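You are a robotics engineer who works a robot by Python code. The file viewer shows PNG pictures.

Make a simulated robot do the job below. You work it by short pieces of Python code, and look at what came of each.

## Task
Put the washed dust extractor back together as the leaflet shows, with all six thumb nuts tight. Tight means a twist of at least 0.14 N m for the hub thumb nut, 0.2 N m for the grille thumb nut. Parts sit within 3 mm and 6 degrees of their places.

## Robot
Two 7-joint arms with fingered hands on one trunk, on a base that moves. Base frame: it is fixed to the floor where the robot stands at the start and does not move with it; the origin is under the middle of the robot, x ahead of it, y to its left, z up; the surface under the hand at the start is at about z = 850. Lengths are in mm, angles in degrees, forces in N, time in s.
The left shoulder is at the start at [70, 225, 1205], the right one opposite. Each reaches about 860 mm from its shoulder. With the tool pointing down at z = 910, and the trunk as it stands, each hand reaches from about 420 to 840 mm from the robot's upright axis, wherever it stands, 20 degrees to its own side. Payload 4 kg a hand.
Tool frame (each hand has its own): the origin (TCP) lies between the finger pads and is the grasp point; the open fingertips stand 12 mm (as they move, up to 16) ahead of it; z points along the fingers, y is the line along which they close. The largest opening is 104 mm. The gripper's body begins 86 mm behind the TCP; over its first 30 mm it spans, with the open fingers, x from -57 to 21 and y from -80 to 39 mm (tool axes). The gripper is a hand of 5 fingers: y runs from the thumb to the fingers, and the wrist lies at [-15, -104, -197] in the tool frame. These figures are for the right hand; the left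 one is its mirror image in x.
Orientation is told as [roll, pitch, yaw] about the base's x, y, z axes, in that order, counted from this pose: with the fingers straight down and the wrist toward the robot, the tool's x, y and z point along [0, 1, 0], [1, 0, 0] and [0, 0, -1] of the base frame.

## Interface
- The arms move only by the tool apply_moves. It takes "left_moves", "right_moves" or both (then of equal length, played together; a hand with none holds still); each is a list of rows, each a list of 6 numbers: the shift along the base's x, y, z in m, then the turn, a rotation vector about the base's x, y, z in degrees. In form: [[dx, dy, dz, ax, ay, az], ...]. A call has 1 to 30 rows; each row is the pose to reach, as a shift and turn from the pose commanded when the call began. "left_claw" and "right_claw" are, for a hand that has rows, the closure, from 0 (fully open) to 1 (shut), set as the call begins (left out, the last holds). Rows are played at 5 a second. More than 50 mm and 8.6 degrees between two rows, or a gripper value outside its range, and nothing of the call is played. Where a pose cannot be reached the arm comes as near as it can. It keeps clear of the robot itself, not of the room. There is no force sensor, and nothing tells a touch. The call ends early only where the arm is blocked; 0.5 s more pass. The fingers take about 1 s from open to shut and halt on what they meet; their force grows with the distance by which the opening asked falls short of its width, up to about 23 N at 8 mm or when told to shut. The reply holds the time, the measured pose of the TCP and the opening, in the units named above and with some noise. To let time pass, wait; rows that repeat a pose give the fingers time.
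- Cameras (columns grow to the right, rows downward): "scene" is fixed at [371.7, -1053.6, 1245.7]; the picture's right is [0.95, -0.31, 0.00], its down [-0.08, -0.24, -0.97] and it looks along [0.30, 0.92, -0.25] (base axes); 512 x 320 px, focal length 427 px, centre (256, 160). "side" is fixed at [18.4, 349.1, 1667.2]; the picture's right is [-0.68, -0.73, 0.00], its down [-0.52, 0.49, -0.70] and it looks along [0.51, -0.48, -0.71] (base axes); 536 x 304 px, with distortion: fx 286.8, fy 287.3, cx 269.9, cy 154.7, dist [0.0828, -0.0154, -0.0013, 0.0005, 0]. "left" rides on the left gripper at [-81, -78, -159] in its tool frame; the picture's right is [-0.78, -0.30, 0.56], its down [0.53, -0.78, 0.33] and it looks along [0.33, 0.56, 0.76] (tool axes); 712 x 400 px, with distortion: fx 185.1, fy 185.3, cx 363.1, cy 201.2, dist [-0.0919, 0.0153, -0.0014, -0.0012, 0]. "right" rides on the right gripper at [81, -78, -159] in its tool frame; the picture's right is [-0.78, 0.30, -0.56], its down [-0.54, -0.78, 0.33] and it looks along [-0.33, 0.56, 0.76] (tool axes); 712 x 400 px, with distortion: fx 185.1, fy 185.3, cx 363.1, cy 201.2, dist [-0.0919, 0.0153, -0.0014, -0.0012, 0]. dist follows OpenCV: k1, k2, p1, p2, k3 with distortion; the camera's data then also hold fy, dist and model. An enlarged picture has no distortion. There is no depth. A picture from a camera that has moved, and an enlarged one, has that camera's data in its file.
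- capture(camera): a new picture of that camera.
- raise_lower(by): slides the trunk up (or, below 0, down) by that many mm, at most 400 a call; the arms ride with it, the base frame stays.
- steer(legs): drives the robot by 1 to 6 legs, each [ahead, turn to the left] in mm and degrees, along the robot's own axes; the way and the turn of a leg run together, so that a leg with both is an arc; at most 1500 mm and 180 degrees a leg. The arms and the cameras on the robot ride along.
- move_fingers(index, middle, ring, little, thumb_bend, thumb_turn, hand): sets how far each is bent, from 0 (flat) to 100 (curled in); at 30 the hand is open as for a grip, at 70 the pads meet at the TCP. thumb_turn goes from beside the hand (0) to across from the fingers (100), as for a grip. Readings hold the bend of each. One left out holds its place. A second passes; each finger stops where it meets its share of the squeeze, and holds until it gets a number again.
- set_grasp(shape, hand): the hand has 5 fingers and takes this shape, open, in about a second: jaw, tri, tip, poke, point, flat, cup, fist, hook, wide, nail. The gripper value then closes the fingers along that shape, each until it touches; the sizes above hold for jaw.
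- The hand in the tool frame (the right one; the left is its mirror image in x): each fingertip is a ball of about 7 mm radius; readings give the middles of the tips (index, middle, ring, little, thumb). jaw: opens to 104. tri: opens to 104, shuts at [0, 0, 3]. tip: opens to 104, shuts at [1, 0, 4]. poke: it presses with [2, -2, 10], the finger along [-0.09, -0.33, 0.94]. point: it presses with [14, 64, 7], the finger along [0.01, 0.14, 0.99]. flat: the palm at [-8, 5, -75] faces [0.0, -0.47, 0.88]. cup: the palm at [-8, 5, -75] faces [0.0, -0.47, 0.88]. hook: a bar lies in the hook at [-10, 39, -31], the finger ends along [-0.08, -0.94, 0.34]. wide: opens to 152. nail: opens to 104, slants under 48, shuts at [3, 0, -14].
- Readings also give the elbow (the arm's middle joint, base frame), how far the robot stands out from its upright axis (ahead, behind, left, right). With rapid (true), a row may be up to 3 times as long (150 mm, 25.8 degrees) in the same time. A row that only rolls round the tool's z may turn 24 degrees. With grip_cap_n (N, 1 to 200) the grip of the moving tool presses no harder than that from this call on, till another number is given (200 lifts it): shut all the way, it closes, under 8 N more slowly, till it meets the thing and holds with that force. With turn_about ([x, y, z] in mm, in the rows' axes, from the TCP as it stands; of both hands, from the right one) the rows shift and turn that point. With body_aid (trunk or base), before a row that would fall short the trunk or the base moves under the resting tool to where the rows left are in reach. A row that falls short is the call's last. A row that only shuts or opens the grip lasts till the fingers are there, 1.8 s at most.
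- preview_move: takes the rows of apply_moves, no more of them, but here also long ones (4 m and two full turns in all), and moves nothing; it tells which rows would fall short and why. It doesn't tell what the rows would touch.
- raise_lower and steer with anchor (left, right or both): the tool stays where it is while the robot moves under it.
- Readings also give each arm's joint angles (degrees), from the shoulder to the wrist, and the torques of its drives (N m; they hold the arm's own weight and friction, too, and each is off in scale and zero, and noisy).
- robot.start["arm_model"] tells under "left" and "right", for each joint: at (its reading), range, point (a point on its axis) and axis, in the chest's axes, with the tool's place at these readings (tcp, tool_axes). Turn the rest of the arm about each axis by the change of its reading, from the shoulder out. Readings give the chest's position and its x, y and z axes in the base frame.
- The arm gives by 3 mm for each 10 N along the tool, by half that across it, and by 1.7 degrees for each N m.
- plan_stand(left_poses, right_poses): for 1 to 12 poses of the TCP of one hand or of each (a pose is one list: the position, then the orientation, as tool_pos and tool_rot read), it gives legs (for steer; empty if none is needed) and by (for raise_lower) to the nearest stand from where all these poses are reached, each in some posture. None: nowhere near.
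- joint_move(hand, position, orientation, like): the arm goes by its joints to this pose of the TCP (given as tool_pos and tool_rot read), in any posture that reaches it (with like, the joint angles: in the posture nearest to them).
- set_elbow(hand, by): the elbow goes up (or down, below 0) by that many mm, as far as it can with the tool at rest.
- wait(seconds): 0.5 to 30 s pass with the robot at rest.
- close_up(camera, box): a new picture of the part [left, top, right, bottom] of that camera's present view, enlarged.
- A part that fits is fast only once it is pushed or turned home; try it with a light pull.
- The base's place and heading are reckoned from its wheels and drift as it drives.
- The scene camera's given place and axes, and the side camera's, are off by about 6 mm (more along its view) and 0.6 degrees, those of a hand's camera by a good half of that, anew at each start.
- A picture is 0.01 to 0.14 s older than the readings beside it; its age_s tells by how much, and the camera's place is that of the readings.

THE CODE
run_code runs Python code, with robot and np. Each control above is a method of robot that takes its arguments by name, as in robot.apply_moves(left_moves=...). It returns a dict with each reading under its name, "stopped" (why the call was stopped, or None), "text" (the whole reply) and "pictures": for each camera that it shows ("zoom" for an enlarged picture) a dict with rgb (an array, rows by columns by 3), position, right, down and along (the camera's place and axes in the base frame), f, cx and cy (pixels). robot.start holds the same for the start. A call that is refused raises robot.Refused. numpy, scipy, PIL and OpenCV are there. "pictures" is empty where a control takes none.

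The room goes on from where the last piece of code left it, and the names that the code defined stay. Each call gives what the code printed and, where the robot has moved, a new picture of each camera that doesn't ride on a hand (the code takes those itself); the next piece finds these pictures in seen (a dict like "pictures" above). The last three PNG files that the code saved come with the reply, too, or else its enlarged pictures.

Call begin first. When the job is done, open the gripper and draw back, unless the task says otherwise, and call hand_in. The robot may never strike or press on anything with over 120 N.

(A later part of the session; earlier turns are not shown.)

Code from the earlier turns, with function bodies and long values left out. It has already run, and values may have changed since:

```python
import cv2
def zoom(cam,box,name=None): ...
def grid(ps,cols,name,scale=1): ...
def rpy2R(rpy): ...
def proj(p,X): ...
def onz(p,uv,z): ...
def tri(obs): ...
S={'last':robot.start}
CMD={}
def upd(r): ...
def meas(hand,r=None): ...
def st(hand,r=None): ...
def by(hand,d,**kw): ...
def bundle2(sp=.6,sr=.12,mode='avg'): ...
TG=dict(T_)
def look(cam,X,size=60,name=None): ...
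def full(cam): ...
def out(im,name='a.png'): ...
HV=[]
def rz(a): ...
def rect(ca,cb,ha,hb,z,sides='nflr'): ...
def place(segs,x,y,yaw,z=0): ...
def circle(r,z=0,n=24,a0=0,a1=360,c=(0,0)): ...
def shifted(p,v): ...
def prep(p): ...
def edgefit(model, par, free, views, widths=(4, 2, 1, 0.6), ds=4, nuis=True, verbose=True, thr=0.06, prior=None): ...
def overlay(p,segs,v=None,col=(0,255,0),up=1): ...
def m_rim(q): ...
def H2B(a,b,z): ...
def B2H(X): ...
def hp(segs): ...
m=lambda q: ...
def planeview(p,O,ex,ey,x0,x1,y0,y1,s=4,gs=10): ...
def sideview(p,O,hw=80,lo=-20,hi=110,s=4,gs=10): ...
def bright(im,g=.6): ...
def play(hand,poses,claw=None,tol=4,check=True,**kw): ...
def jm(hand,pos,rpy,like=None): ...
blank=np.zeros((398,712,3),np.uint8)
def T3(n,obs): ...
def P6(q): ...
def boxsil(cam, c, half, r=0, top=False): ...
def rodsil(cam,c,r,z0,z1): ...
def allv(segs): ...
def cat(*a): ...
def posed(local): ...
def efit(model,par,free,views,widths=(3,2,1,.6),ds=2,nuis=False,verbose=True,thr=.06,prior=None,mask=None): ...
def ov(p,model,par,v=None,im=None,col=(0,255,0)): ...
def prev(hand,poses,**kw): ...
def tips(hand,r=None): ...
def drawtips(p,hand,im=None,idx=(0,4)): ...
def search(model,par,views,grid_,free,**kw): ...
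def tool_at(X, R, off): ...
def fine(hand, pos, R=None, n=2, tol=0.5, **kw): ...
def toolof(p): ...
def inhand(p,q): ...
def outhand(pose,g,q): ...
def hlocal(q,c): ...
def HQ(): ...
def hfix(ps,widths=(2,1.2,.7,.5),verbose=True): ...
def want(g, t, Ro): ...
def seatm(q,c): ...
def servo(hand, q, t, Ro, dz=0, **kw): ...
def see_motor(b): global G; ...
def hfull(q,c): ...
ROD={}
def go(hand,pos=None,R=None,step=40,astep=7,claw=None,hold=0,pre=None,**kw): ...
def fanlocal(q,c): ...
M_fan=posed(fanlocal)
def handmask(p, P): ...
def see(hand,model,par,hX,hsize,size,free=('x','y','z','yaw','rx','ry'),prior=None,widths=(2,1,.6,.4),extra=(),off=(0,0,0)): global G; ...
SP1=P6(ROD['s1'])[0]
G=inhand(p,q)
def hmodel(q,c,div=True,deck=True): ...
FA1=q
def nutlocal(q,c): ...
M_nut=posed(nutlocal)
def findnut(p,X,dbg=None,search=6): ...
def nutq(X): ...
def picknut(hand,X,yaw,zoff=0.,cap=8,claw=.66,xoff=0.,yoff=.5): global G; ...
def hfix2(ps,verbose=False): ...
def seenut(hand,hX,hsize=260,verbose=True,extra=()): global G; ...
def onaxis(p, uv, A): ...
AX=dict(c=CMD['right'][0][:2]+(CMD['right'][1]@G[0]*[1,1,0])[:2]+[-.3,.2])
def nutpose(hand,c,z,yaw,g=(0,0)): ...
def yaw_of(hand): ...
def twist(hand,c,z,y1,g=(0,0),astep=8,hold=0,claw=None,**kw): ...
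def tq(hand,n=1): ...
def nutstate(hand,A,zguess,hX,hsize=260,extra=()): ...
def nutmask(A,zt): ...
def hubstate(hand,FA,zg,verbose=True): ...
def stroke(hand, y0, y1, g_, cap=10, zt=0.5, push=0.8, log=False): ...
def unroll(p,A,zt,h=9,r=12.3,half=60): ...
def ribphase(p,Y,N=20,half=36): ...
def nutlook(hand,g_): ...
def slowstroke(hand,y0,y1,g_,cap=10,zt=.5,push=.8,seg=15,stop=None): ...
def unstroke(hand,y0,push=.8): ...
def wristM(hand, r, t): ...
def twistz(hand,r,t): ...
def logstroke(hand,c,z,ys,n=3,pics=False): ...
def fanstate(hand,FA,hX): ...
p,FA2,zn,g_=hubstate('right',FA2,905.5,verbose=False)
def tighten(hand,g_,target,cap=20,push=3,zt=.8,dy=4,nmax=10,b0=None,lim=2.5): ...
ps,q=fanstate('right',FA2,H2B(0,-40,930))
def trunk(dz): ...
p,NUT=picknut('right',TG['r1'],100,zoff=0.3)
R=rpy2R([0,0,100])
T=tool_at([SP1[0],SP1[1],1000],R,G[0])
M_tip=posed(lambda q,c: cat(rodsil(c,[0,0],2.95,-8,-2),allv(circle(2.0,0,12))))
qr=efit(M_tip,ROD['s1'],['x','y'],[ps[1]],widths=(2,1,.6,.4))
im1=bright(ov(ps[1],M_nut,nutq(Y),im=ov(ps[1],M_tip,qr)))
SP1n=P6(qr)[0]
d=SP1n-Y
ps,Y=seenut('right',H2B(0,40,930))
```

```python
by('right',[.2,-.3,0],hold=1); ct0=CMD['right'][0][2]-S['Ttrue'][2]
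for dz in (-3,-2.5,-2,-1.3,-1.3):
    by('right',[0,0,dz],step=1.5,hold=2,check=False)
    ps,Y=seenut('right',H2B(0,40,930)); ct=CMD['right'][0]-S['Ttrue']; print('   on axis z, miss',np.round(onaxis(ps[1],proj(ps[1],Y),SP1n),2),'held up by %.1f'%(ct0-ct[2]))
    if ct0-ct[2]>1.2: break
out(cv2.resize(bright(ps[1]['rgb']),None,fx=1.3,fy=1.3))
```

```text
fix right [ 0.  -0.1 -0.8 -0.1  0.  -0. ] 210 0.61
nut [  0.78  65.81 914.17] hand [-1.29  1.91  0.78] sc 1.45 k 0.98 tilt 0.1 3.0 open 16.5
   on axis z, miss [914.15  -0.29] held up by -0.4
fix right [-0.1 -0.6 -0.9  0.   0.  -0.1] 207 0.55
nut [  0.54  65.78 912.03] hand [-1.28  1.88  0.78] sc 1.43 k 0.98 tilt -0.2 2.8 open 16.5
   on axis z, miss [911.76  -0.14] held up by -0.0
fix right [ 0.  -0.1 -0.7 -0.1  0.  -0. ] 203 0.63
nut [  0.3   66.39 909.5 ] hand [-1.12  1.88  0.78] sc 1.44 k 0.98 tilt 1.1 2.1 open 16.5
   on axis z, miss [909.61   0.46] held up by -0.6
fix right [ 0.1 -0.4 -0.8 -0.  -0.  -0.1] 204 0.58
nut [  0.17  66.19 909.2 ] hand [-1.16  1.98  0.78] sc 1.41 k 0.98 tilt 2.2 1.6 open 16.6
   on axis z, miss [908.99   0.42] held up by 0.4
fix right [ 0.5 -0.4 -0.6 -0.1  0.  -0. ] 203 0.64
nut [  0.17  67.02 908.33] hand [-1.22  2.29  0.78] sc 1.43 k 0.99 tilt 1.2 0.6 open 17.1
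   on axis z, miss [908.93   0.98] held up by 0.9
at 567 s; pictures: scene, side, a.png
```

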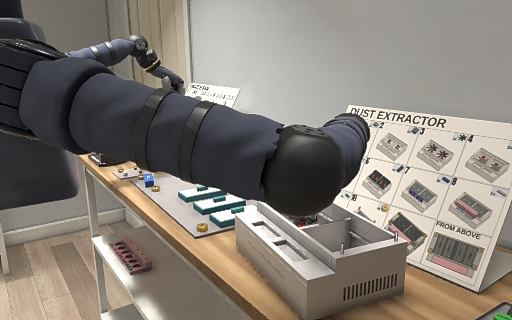

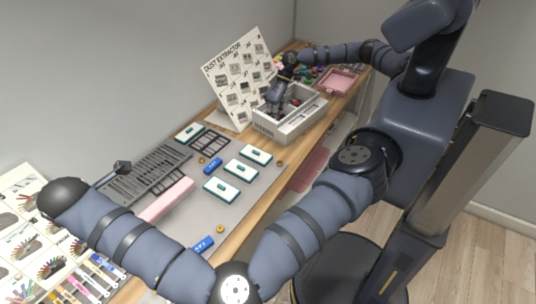

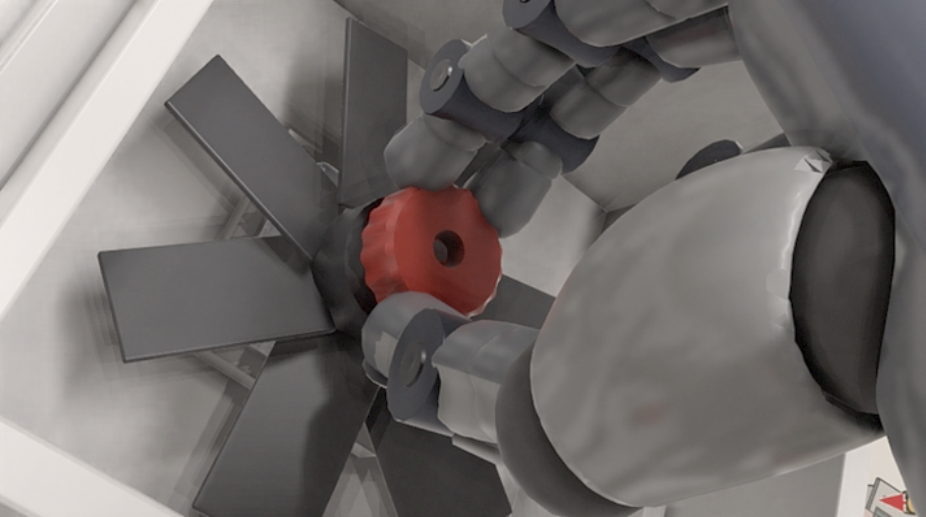

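```python
def stroke2(hand,y0,y1,g_,cap=10,zt=.6,push=1.2,seg=40,n=1,stop=None,base=None,regrip=True,verbose=True,gy=.8):
    R=CMD[hand][1]; c=CMD[hand][0]+R@g_; AX['c']=c[:2]; z=c[2]+zt; AX['z']=z
    if regrip:
        go(hand,*nutpose(hand,c,z,y0,(0,gy))); go(hand,claw=1.0,hold=2,grip_cap_n=cap); g=(0,gy)
        if S['last'][hand+'_opening']<9: raise RuntimeError('no nut in the grip')
    else: g=g_[:2]; z=CMD[hand][0][2]+push; AX['z']=z
    log=[]; hit=False
    for y in np.linspace(y0,y1,int(round((y0-y1)/seg))+1)[1:]:
        r=twist(hand,c,z-push,y,g,astep=8 if seg>15 else 4,hold=1,check=False); tz=twistz(hand,r,tq(hand,n))
        if base is not None: tz-=base(y)
        log.append((y,tz))
        if np.linalg.norm(meas(hand)[0]-CMD[hand][0])>6: st(hand); raise RuntimeError('off')
        if stop and tz<-stop:
            tz=twistz(hand,r,tq(hand,3))-base(y); log[-1]=(y,tz)
            if tz<-stop*.9: hit=True; break
    if verbose: print('  twist',' '.join('%.0f:%.2f'%l for l in log))
    go(hand,claw=0.68,hold=3,check=False); twist(hand,c,z+.3,y0,(0,gy),hold=1)
    return log,hit
FA1.update(z=895.0,rx=0,ry=0); BL=[]
log,_=stroke2('right',100,-20,G[0],regrip=False,push=0); BL+=log
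p,FA1,zn,g_=hubstate('right',FA1,909.3)
for i in range(9):
    if zn-FA1['z']<11.9: break
    log,_=stroke2('right',100,-20,g_,seg=20); BL+=log; p,FA1,zn,g_=hubstate('right',FA1,zn-.35,verbose=False)
out(cv2.resize(bright(p['rgb']),None,fx=1.3,fy=1.3))
```

```text
twist 60:-0.01 20:-0.04 -20:-0.01
{'x': 714.04, 'y': -327.78, 'yaw': 17.88} 177 0.76
  nut top - hub top 14.00 miss -0.01 sc 1.56 | fan yaw 17.9 inl 0.76 | nut in tool [ 0.35  0.4  -0.13]
  twist 80:0.02 60:0.00 40:-0.04 20:0.08 0:-0.04 -20:-0.05
  nut top - hub top 13.81 miss -0.24 sc 1.57 | fan yaw 17.1 inl 0.84 | nut in tool [-0.51  0.67  2.6 ]
  twist 80:-0.02 60:-0.06 40:0.07 20:-0.02 0:-0.06 -20:-0.04
  nut top - hub top 13.75 miss -0.21 sc 1.50 | fan yaw 18.1 inl 0.74 | nut in tool [-0.26  1.2   0.5 ]
  twist 80:0.08 60:-0.00 40:0.02 20:-0.03 0:0.05 -20:0.03
  nut top - hub top 13.14 miss -0.35 sc 1.50 | fan yaw 18.3 inl 0.85 | nut in tool [0.37 0.65 0.73]
  twist 80:0.09 60:0.09 40:0.05 20:0.03 0:0.06 -20:0.01
  nut top - hub top 12.75 miss -0.30 sc 1.50 | fan yaw 18.7 inl 0.78 | nut in tool [0.01 1.26 1.93]
  twist 80:0.02 60:0.07 40:0.11 20:0.04 0:-0.02 -20:0.08
  nut top - hub top 12.36 miss -0.32 sc 1.57 | fan yaw 17.9 inl 0.79 | nut in tool [0.78 0.13 0.69]
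  twist 80:-0.04 60:-0.04 40:0.10 20:0.03 0:-0.05 -20:-0.06
  nut top - hub top 12.10 miss -0.28 sc 1.56 | fan yaw 18.9 inl 0.77 | nut in tool [-0.14  1.73  1.24]
  twist 80:0.08 60:0.05 40:-0.03 20:-0.03 0:-0.06 -20:-0.07
  nut top - hub top 11.61 miss -0.33 sc 1.59 | fan yaw 19.3 inl 0.82 | nut in tool [0.5  0.62 1.44]
at 673 s; pictures: scene, side, a.png
```

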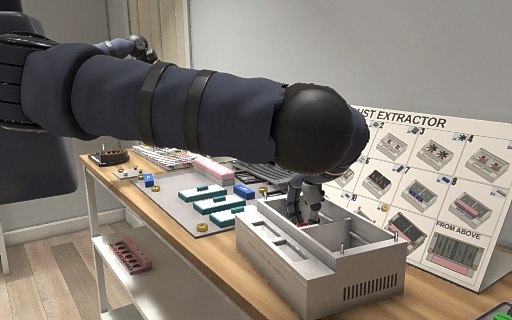

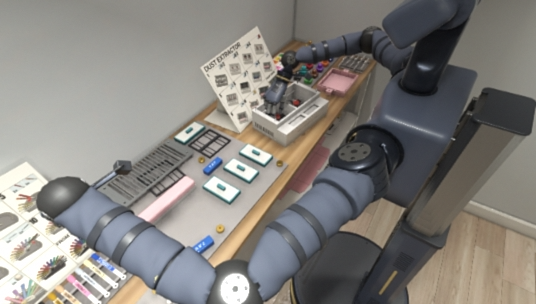

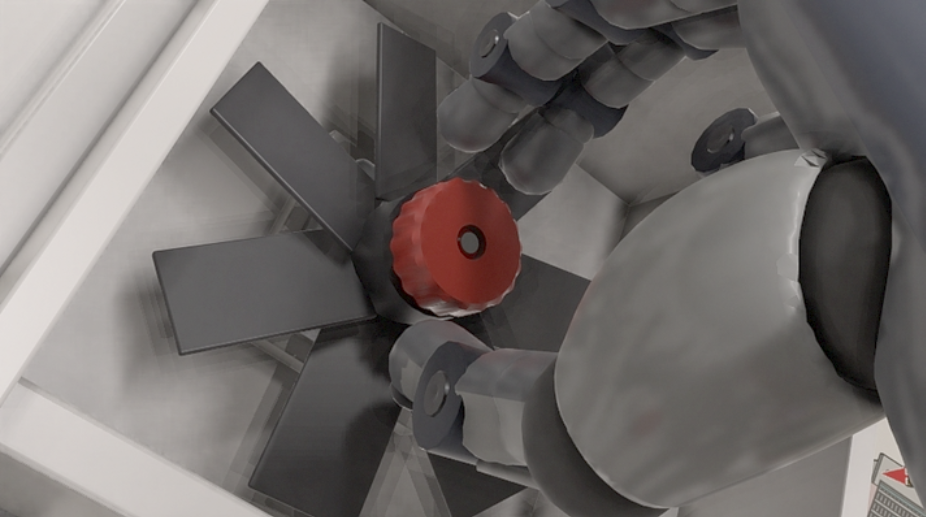

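```python
for i in range(5):
    log,hit=stroke2('right',100,-20,g_,seg=10,n=2,cap=16,push=3,stop=.13,base=lambda y:.01); p,FA1,zn,g_=hubstate('right',FA1,zn-.3,verbose=False)
    if hit: break
out(cv2.resize(bright(p['rgb']),None,fx=1.3,fy=1.3))
```

```text
twist 90:0.03 80:0.04 70:-0.04 60:0.05 50:-0.01 40:-0.00 30:0.02 20:-0.02 10:0.01 0:0.01 -10:-0.01 -20:-0.00
  nut top - hub top 10.64 miss 0.13 sc 1.52 | fan yaw 18.8 inl 0.63 | nut in tool [-0.96  1.06  3.03]
  twist 90:0.00 80:-0.02 70:0.06 60:-0.02 50:0.00 40:0.02 30:-0.03 20:-0.04 10:-0.07 0:-0.02 -10:-0.06 -20:-0.09
  nut top - hub top 10.31 miss 0.03 sc 1.50 | fan yaw 18.6 inl 0.49 | nut in tool [-0.57  0.67 -0.48]
  twist 90:-0.02 80:0.02 70:0.00 60:-0.04 50:0.03 40:-0.02 30:-0.01 20:-0.03 10:-0.01 0:0.01 -10:-0.02 -20:-0.05
  nut top - hub top 9.99 miss 1.30 sc 1.44 | fan yaw 18.9 inl 0.61 | nut in tool [-1.19  0.38  1.62]
  twist 90:0.01 80:0.08 70:-0.02 60:-0.03 50:0.03 40:0.01 30:0.03 20:-0.03 10:0.02 0:-0.03 -10:-0.07 -20:-0.08
  nut top - hub top 8.66 miss 0.44 sc 1.41 | fan yaw 19.2 inl 0.54 | nut in tool [0.08 2.09 2.52]
  twist 90:-0.07 80:-0.08 70:-0.11 60:-0.21
  nut top - hub top 6.41 miss 0.87 sc 1.46 | fan yaw 18.5 inl 0.59 | nut in tool [-0.55  0.7   2.28]
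at 790 s; pictures: scene, side, a.png
```

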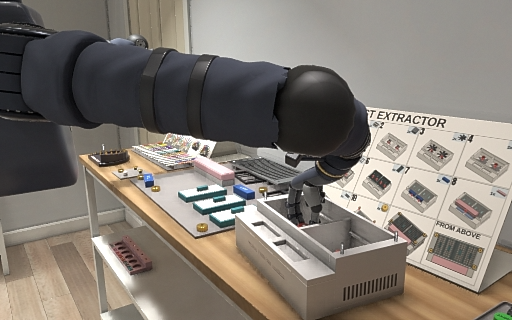

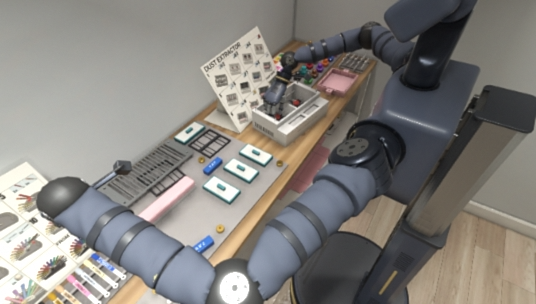

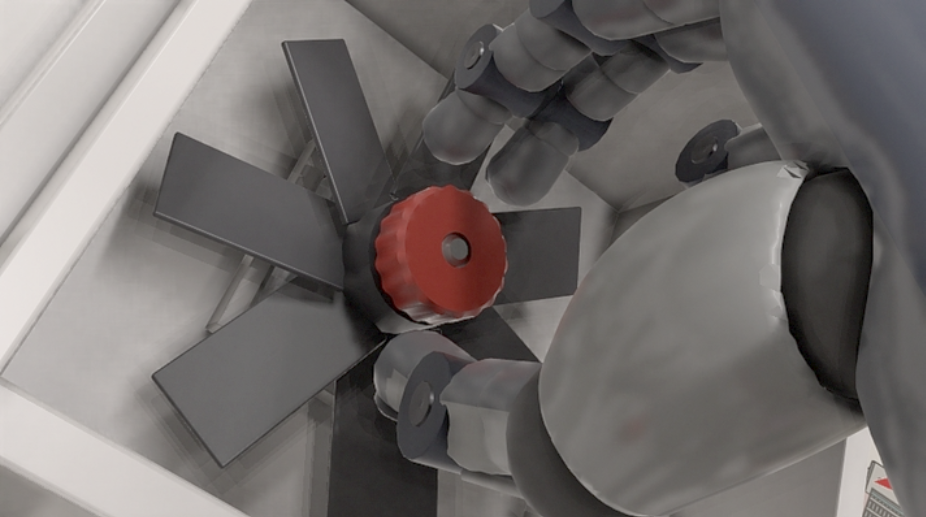

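```python
by('right',[0,0,6],step=3,hold=1)
FA1.update(x=SP1[0],y=SP1[1],z=895.0,rx=0,ry=0)
ps=hfix2([look('right',H2B(0,40,930),260),look('right',P6(FA1)[0]+[0,0,5],115)]); p=ps[1]
q=search(M_fan,FA1,[p],[dict(yaw=a) for a in np.arange(-24,25,6)],['x','y','z','yaw','rx','ry'],widths=(3,1.5,.6,.4),mask=nutmask(P6(FA1)[0],906)); print(B2H(P6(q)[0]).round(2))
FA1.update(x=q['x'],y=q['y'],yaw=q['yaw'])
def hubstate(hand,FA,zg,verbose=False):
    X=P6(FA)[0]; p=look(hand,X+[0,0,5],100); T,R=toolof(p)
    q=efit(M_fan,FA,['x','y','yaw'],[p],widths=(3,1.5,.6,.4),mask=nutmask(X,zg),verbose=False)
    if q['inl']<.7 or q['n']<150: q=search(M_fan,FA,[p],[dict(yaw=a) for a in np.arange(-24,25,6)],['x','y','yaw'],widths=(3,1.5,.6,.4),mask=nutmask(X,zg))
    A=P6(q)[0]; Y,sc,k=findnut(p,np.array([A[0],A[1],zg]),search=3); z,miss=onaxis(p,proj(p,Y),A)
    g_=R.T@(np.array([A[0],A[1],z])-T)
    print('  nut top - hub top %.2f miss %.2f sc %.2f | fan yaw %.1f inl %.2f n %d | nut in tool'%(z-A[2],miss,sc,q['yaw'],q['inl'],q['n']),g_.round(2))
    return p,q,z,g_
p2,FA1,zn,g_=hubstate('right',FA1,905.7)
grid([bright(ov(p,M_fan,q)),bright(look('right',[SP1[0],SP1[1],902],45)['rgb'])],2,'a.png',1.2)
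```

```text
fix right [-0.3 -0.4 -0.9 -0.1 -0.1 -0. ] 223 0.61
{'x': 713.49, 'y': -328.38, 'z': 894.96, 'yaw': 42.22, 'rx': -0.28, 'ry': -0.0} 195 0.8
[ -1.08  66.08 894.96]
  nut top - hub top 10.75 miss -0.35 sc 1.47 | fan yaw 42.2 inl 0.79 n 177 | nut in tool [1.78 0.14 3.79]
at 791 s; pictures: scene, side, a.png
```

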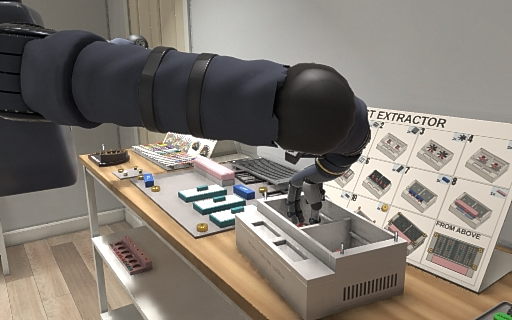

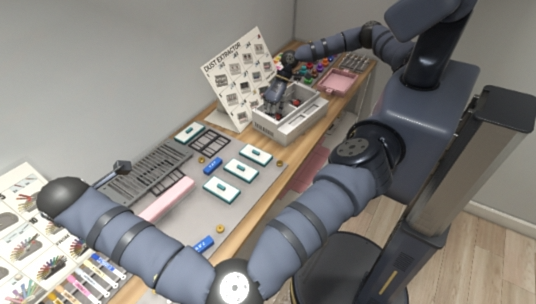

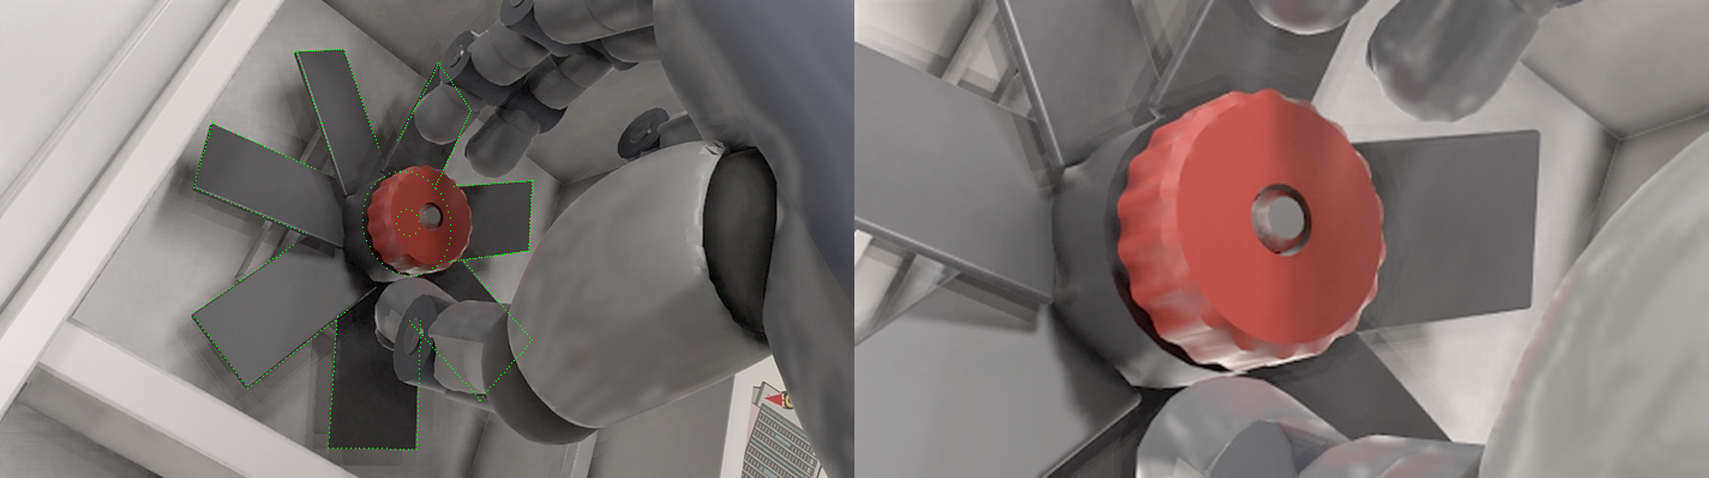

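```python
tighten('right',g_,.215,cap=23,push=2.5,zt=1.0,dy=4,nmax=14,b0=.01,lim=2.2)
```

```text
right t=794.4 pos [ 715.5 -327.9  907.1] rpy [  0.3  -0.3 100.1] err [ 0.9 -0.8  0.1] [0.2 0.3 0.1] open 16.1 stopped None
start [0.6 0.2 1. ] ribs 7.8 (0.05) twist 0.06
yaw 96 twist -0.02 [0.16 0.27 0.01] yaw err 0.1 zerr 0.1 ribs world 5.7 (0.05) nut [0.2 0.2 1. ] [9.0, -8.8, -0.3]
yaw 92 twist -0.02 [ 0.08  0.62 -0.02] yaw err 0.2 zerr 0.1 ribs world 3.6 (0.04) nut [-1.   0.6  1. ] [8.2, -10.7, -2.5]
yaw 88 twist -0.11 [0.24 0.3  0.11] yaw err 0.2 zerr 0.1 ribs world 3.5 (0.03) nut [-0.5  0.5  1. ] [8.2, -10.0, -3.7]
yaw 84 twist -0.19 [0.34 0.19 0.2 ] yaw err 0.1 zerr -0.3 ribs world 1.9 (0.01) nut [0.5 0.1 1. ] [8.2, -10.0, -3.3]
yaw 80 twist -0.16 [ 0.61 -0.28  0.26] yaw err 0.2 zerr -0.1 ribs world 1.3 (0.02) nut [ 1.5 -0.2  1. ] [8.6, -8.2, -1.7]
yaw 76 twist -0.25 [ 0.7  -0.31  0.34] yaw err 0.4 zerr 1.5 ribs world 2.5 (0.01) nut [ 4.4 -0.1  1. ] [8.0, -6.2, -1.0]
at 806 s; pictures: scene, side, a.png
```

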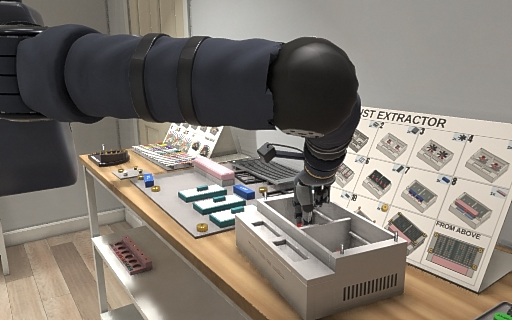

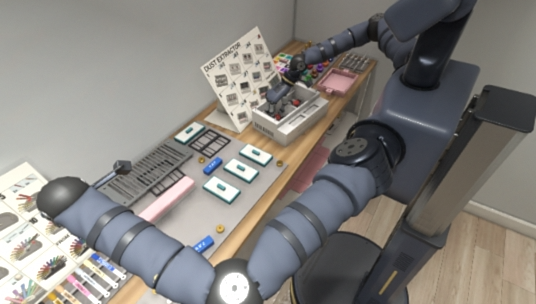

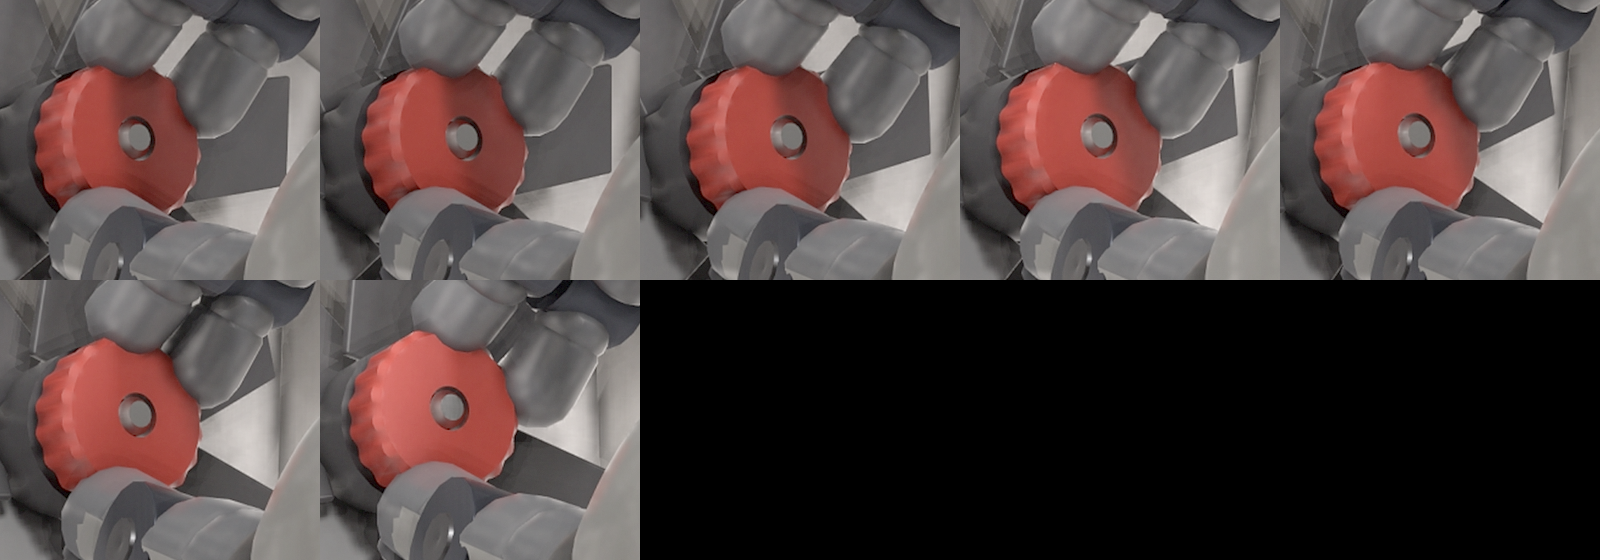

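```python
go('right',claw=0.64,hold=4,check=False); by('right',[0,0,18],step=6); twist('right',AX['c'],CMD['right'][0][2],100,(0,.6),hold=1)
ps,q=fanstate('right',FA1,H2B(0,40,930)); FA1.update(x=q['x'],y=q['y'],yaw=q['yaw']); im1=bright(ov(ps[1],M_fan,q))
by('right',[0,0,110],step=25); go('right',[760,-420,1040],[0,0,45],hold=2)
ps=hfix2([look('right',H2B(0,0,930),330),look('right',P6(FA1)[0],125),look('right',P6(FA2)[0],125)])
for FA,p in ((FA1,ps[1]),(FA2,ps[2])):
    q=efit(M_fan,FA,['x','y','z','yaw','rx','ry'],[p],widths=(3,1.5,.6,.4),mask=nutmask(P6(FA)[0],906)); print(B2H(P6(q)[0]).round(2))
grid([im1,ps[0],bright(ps[1]['rgb']),bright(ps[2]['rgb'])],2,'a.png')
```

```text
fix right [ 0.  -0.5 -0.9 -0.1 -0.1 -0. ] 225 0.59
{'x': 713.19, 'y': -328.15, 'z': 895.05, 'yaw': 43.94, 'rx': -0.24, 'ry': 0.02} 222 0.8
[ -1.36  66.34 895.05]
fix right [-0.4  0.4 -0.5 -0.   0.1  0. ] 551 0.64
{'x': 713.29, 'y': -328.43, 'z': 896.23, 'yaw': 44.02, 'rx': 0.12, 'ry': 0.11} n 273 med 0.083 inl 0.79
[ -1.29  66.05 896.23]
{'x': 727.53, 'y': -460.42, 'z': 896.59, 'yaw': -15.0, 'rx': 0.13, 'ry': 0.04} n 273 med 0.077 inl 0.82
[ -0.28 -66.7  896.59]
at 813 s; pictures: scene, side, a.png
```

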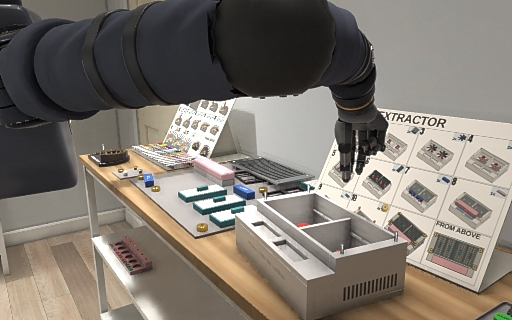

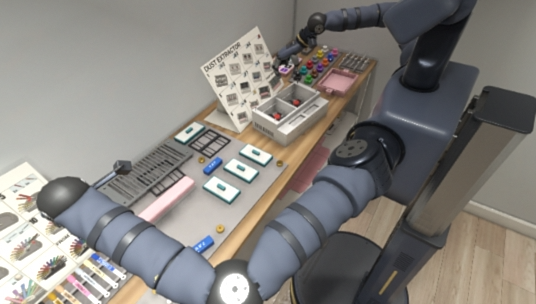

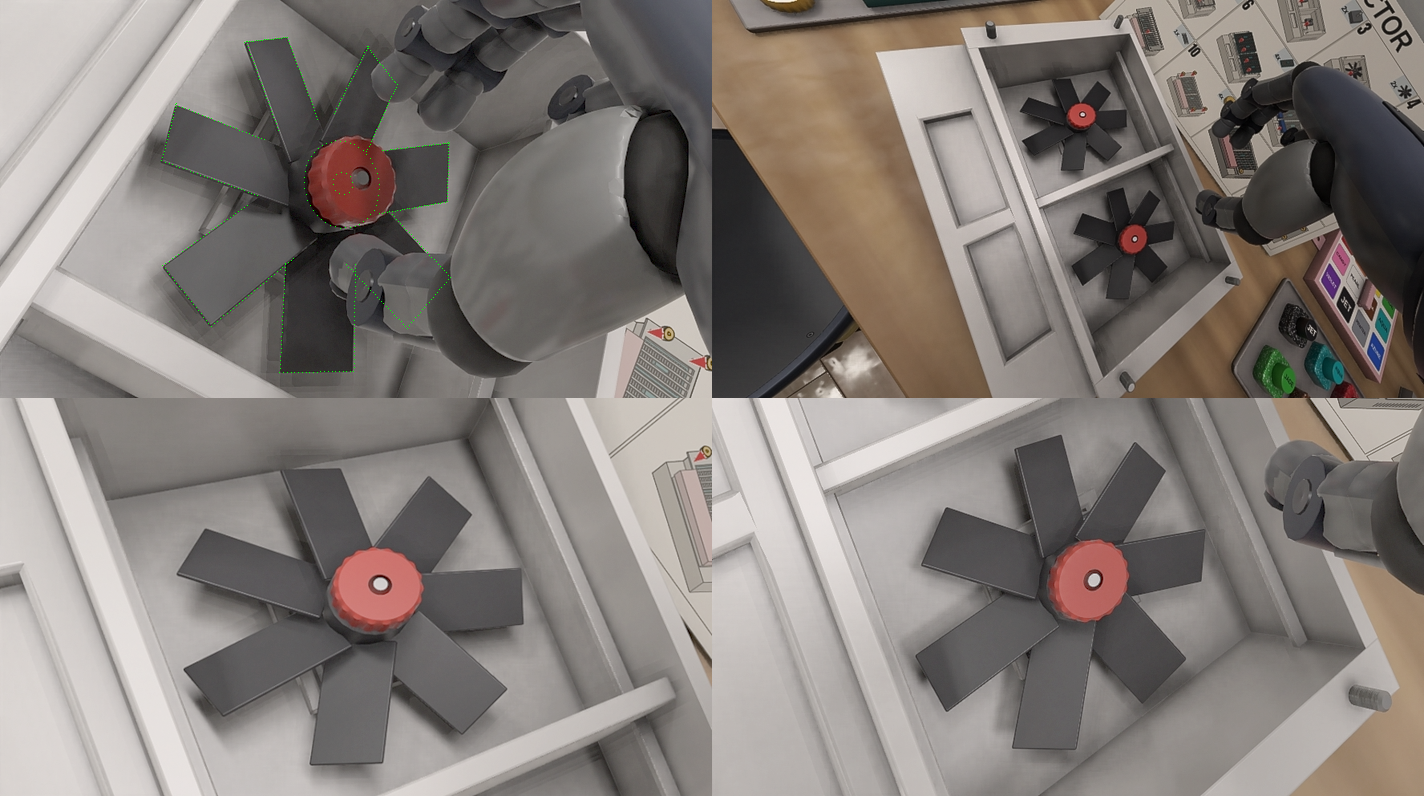

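```python
go('right',[700,-560,1080],[0,0,20])
upd(robot.set_grasp(shape='tri',hand='left')); go('left',claw=0.7,hold=1)
SV=[]
for pos,rpy in [([740,330,1030],[0,0,10]),([820,100,1020],[0,0,5]),([780,-20,1020],[0,0,-25]),([720,170,1000],[0,0,-45])]:
    try: go('left',pos,rpy,hold=2)
    except RuntimeError as e: print(e); continue
    st('left')
    SV.append(dict(fr1=look('left',[820,-50,865],210),fr2=look('left',[780,190,865],210),gr=look('left',[825,195,875],370),fi4=look('left',[905,-40,872],170),pk=look('left',[665,238,885],280),full=full('left')))
grid([v['full'] for v in SV],2,'a.png')
grid([v[k] if v[k] is not None else blank for v in SV for k in ('fr1','fr2')],2,'b.png')
```

```text
left t=819.7 pos [ 740.4  329.1 1032.1] rpy [ 0.  -0.2  9.9] err [ 0.4 -0.9  2.1] [ 0.  -0.2 -0.1] open 32.0 stopped None
left t=821.8 pos [ 819.6  101.1 1021.4] rpy [-0.1  0.2  4.8] err [-0.4  1.1  1.4] [-0.1  0.2 -0.2] open 32.0 stopped None
left t=823.4 pos [ 778.8  -18.9 1021.7] rpy [  0.    0.  -24.9] err [-1.2  1.1  1.7] [0.  0.  0.1] open 32.0 stopped None
left t=825.3 pos [ 720.2  170.  1002. ] rpy [ -0.1   0.2 -45.4] err [0.2 0.  2. ] [ 0.1  0.2 -0.4] open 32.0 stopped None
at 825 s; pictures: scene, side, a.png, b.png
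```

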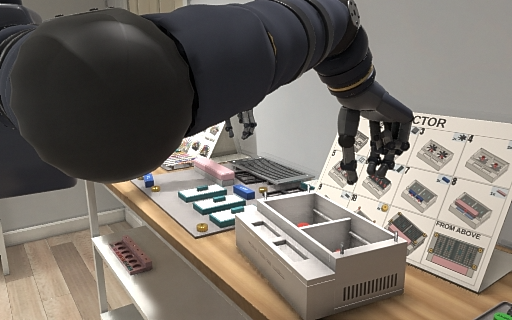

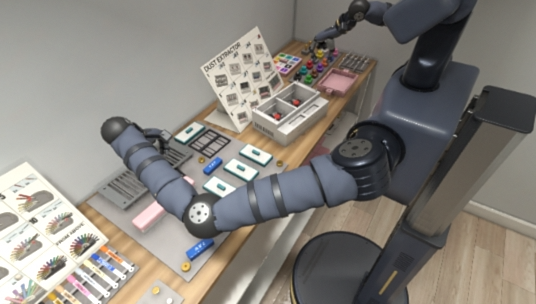

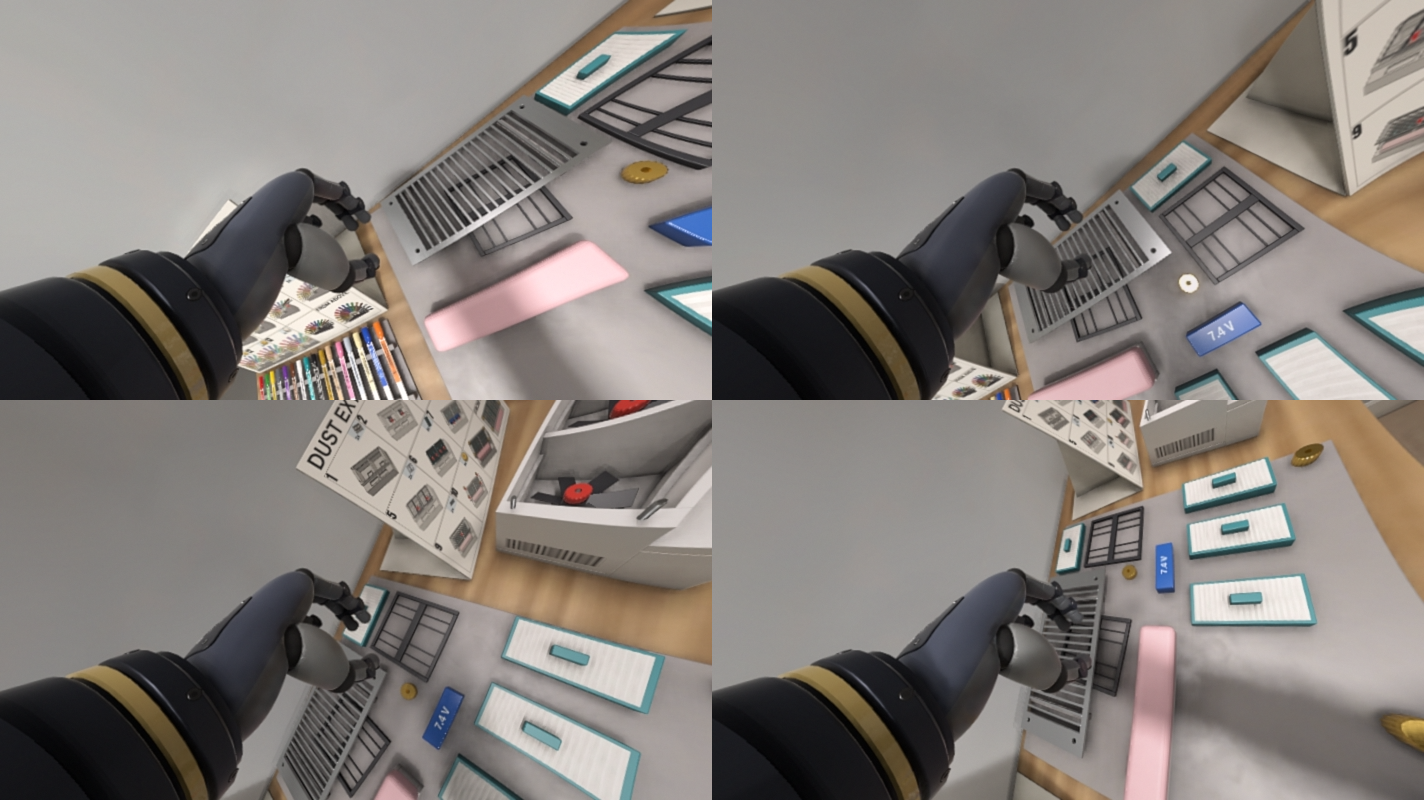

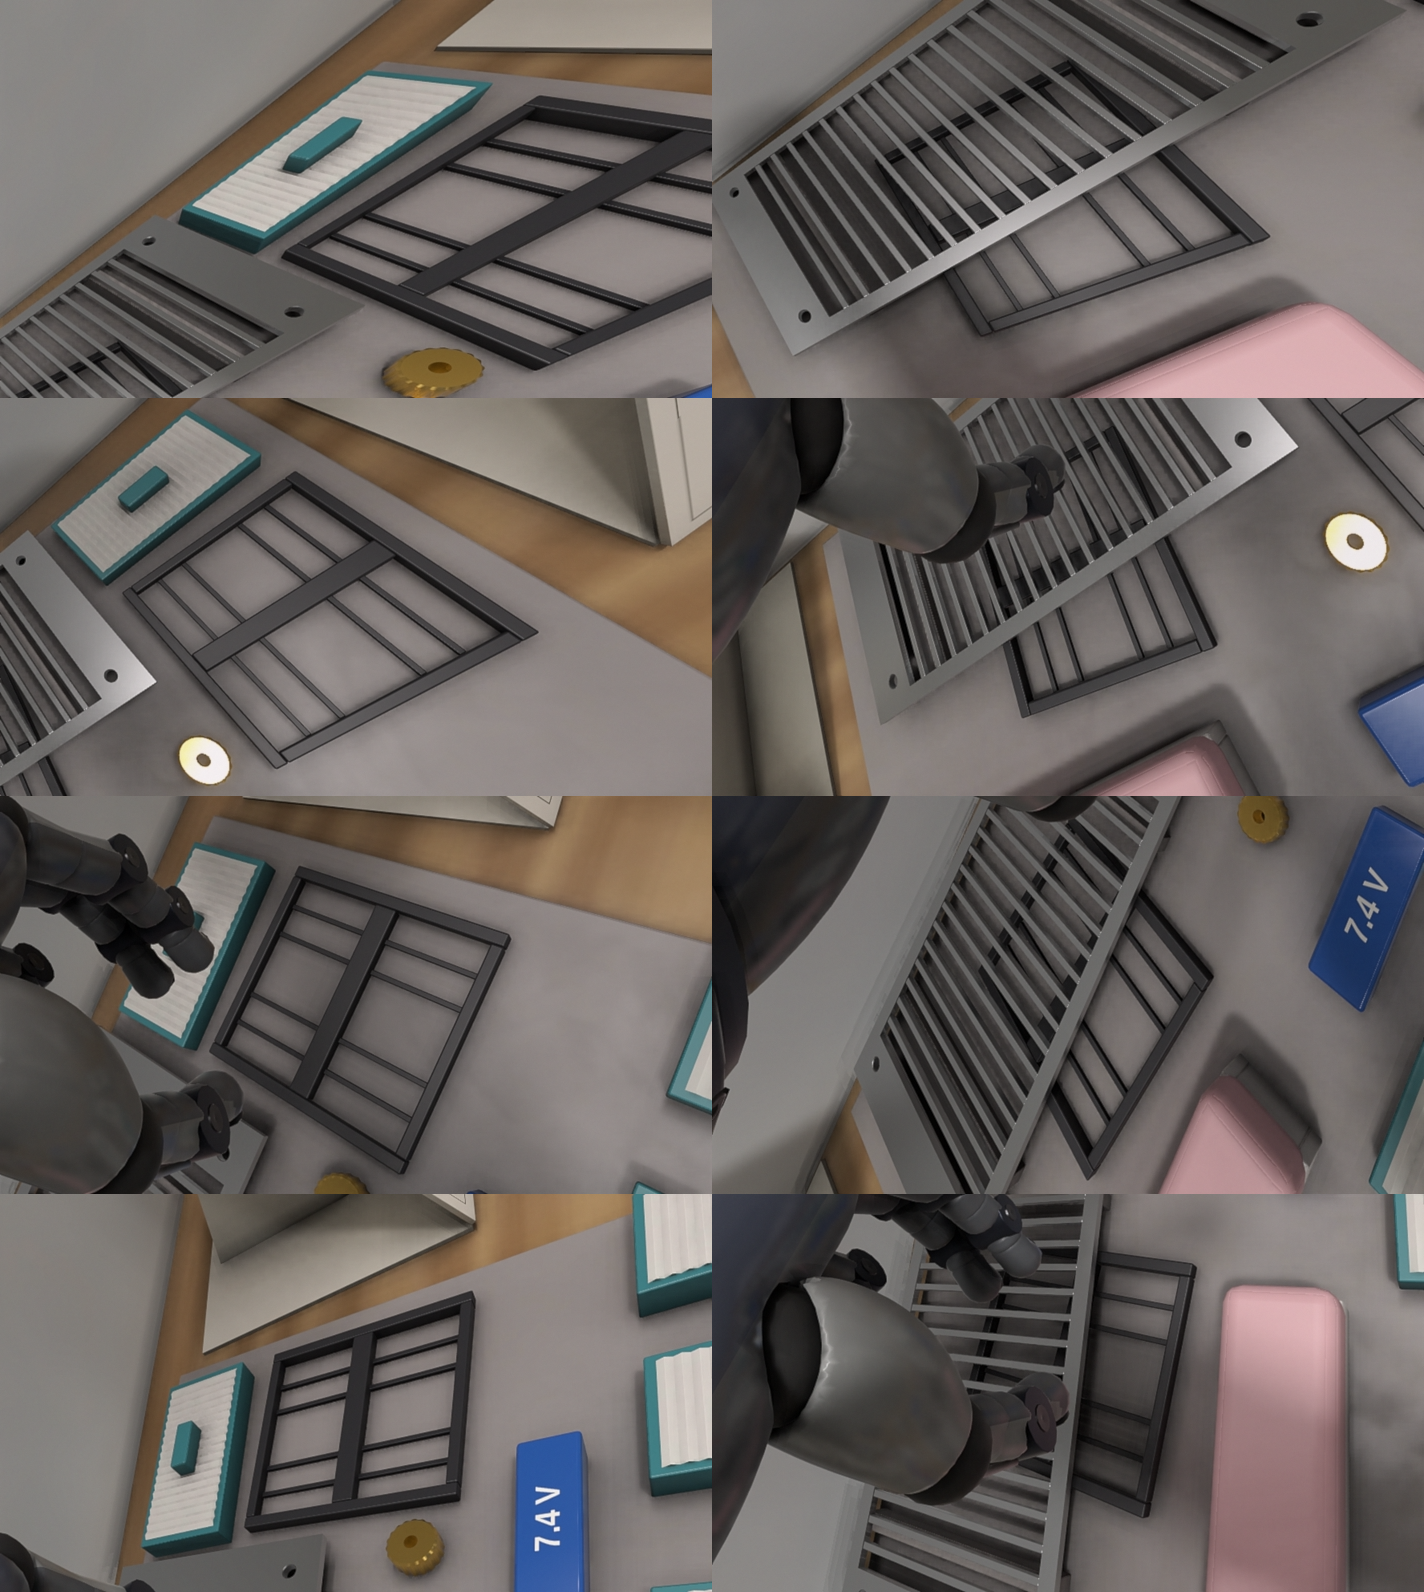

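```python
def UV(X): return np.array([X[0]*.9744+X[1]*.225,-X[0]*.225+X[1]*.9744]+list(X[2:]))
print('wall',UV(onz(SV[1]['fr1'],(0,132),854)),UV(onz(SV[1]['fr1'],(165,0),854)),UV(onz(SV[0]['fr1'],(0,312),854)),UV(onz(SV[0]['fr1'],(400,0),854)))
fv=[v['fr1'] for v in SV]
C=[T3('c',o) for o in ([(fv[1],(538,632-398)),(fv[2],(510,934-796)),(fv[3],(474,1292-1194))],[(fv[1],(295,472-398)),(fv[2],(299,867-796)),(fv[3],(275,1355-1194)),(fv[0],(538,97))],[(fv[1],(123,592-398)),(fv[2],(210,1049-796)),(fv[3],(247,1519-1194)),(fv[0],(282,252))],[(fv[1],(279,765-398)),(fv[2],(403,1170-796)),(fv[3],(460,1494-1194))])]
def framelocal(q,c):
    # bar along local x; origin at the top face
    h=q['h']; parts=[boxsil(c,[0,0,-h/2],[q['la'],q['lb'],h/2],.5,top=True),allv(rect(0,0,q['la']-q['w'],q['lb']-q['w2'],0)),allv(rect(0,0,q['la']-q['w']-1,q['wb'],q['zb'],'lr'))]
    return cat(*parts)
M_frame=posed(framelocal)
cc=np.mean(C,0); print(cc,[np.linalg.norm(C[i]-C[i-1]).round(1) for i in range(4)])
FR1=dict(x=cc[0],y=cc[1],z=866,yaw=103,la=61,lb=61.5,h=8,w=6,w2=6,wb=6,zb=0)
FR1=efit(M_frame,FR1,list(FR1),fv,nuis=True,widths=(2.5,1.5,1,.6,.4))
grid([bright(ov(p,M_frame,FR1,v)) for p,v in zip(fv,FR1['V'])],2,'a.png')
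LP=[tri([(seen['scene'],uv),(HV[0][0],uv2)])[0] for uv,uv2 in []]
ps=[zoom('right',b) for b in ([330,60,480,160],)]
out(full('right')['rgb'],'b.png')
```

```text
wall [ 953.84957667 -126.35195905  854.        ] [ 947.55358689 -289.82556629  854.        ] [952.79855029 -26.15844651 854.        ] [ 962.60748668 -360.22324838  854.        ]
c [ 763.2 -118.3  865.2] [0.28 0.23 0.11]
c [880.9 -92.4 867.3] [0.66 0.53 0.22 0.23]
c [856.8  25.6 866.9] [0.5  0.5  3.49 2.7 ]
c [738.7   0.6 862.9] [0.85 0.76 0.42]
[809.90330634 -46.09432948 865.56817777] [np.float64(121.4), np.float64(120.5), np.float64(120.4), np.float64(120.8)]
{'x': 810.65, 'y': -45.64, 'z': 864.98, 'yaw': 101.7, 'la': 61.79, 'lb': 61.02, 'h': 7.3, 'w': 6.59, 'w2': 5.8, 'wb': 5.77, 'zb': 0.04} n 1318 med 0.091 inl 0.81
at 825 s; pictures: a.png, b.png
```

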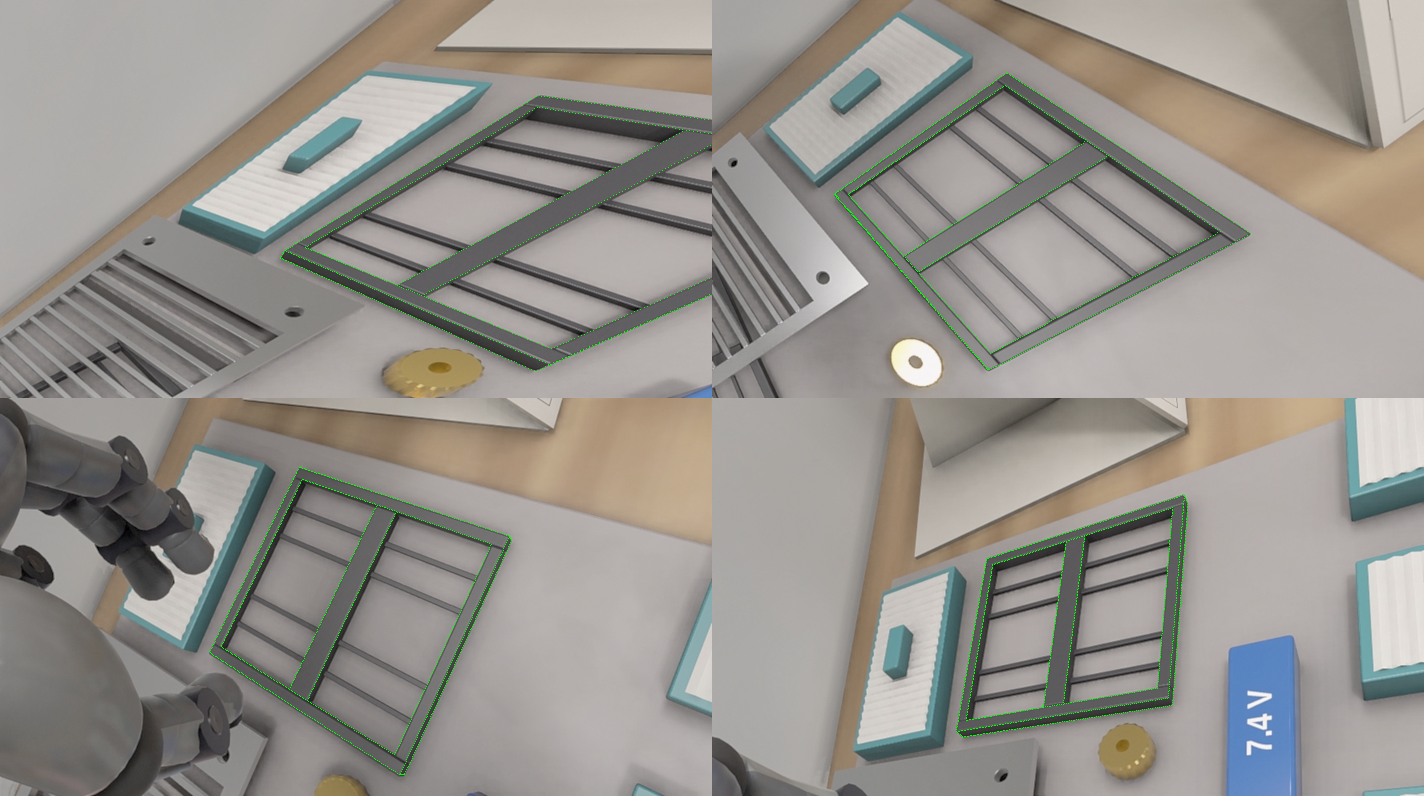

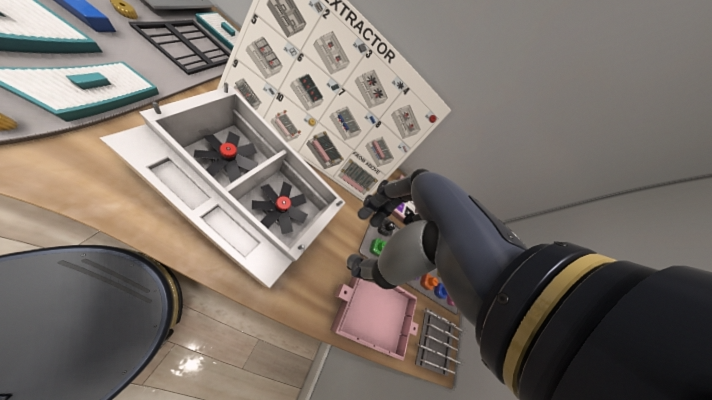

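```python
ps=[zoom('right',b) for b in ([250,35,295,85],[290,65,335,110],[232,75,270,110],[360,130,400,170])]
grid(ps,2,'a.png')
grid([v[k] if v[k] is not None else blank for v in SV for k in ('gr','pk')],2,'b.png')
Rt=rpy2R([0,0,11.7]); X=P6(FR1)[0]
prev('right',[(np.array([720,-200,1020.]),Rt),(X+[0,0,100],Rt),(X-[0,0,14],Rt)])
prev('left',[(X+[0,0,100],Rt),(X-[0,0,14],Rt),(X+[0,0,140],Rt),(H2B(0,66,1000),rpy2R([0,0,-84.3])),(H2B(0,66,899),rpy2R([0,0,-84.3]))])
```

```text
right every row is in reach
right fingertips at the last pose, as now bent (base frame): [[834.0, -33.0, 846.0], [838.0, -50.0, 847.0], [809.0, -73.0, 905.0], [810.0, -84.0, 912.0], [784.0, -52.0, 847.0]]
left every row is in reach
left fingertips at the last pose, as now bent (base frame): [[708.0, -351.0, 897.0], [725.0, -350.0, 897.0], [739.0, -319.0, 956.0], [751.0, -317.0, 963.0], [712.0, -305.0, 898.0]]
at 825 s; pictures: scene, side, a.png, b.png
```

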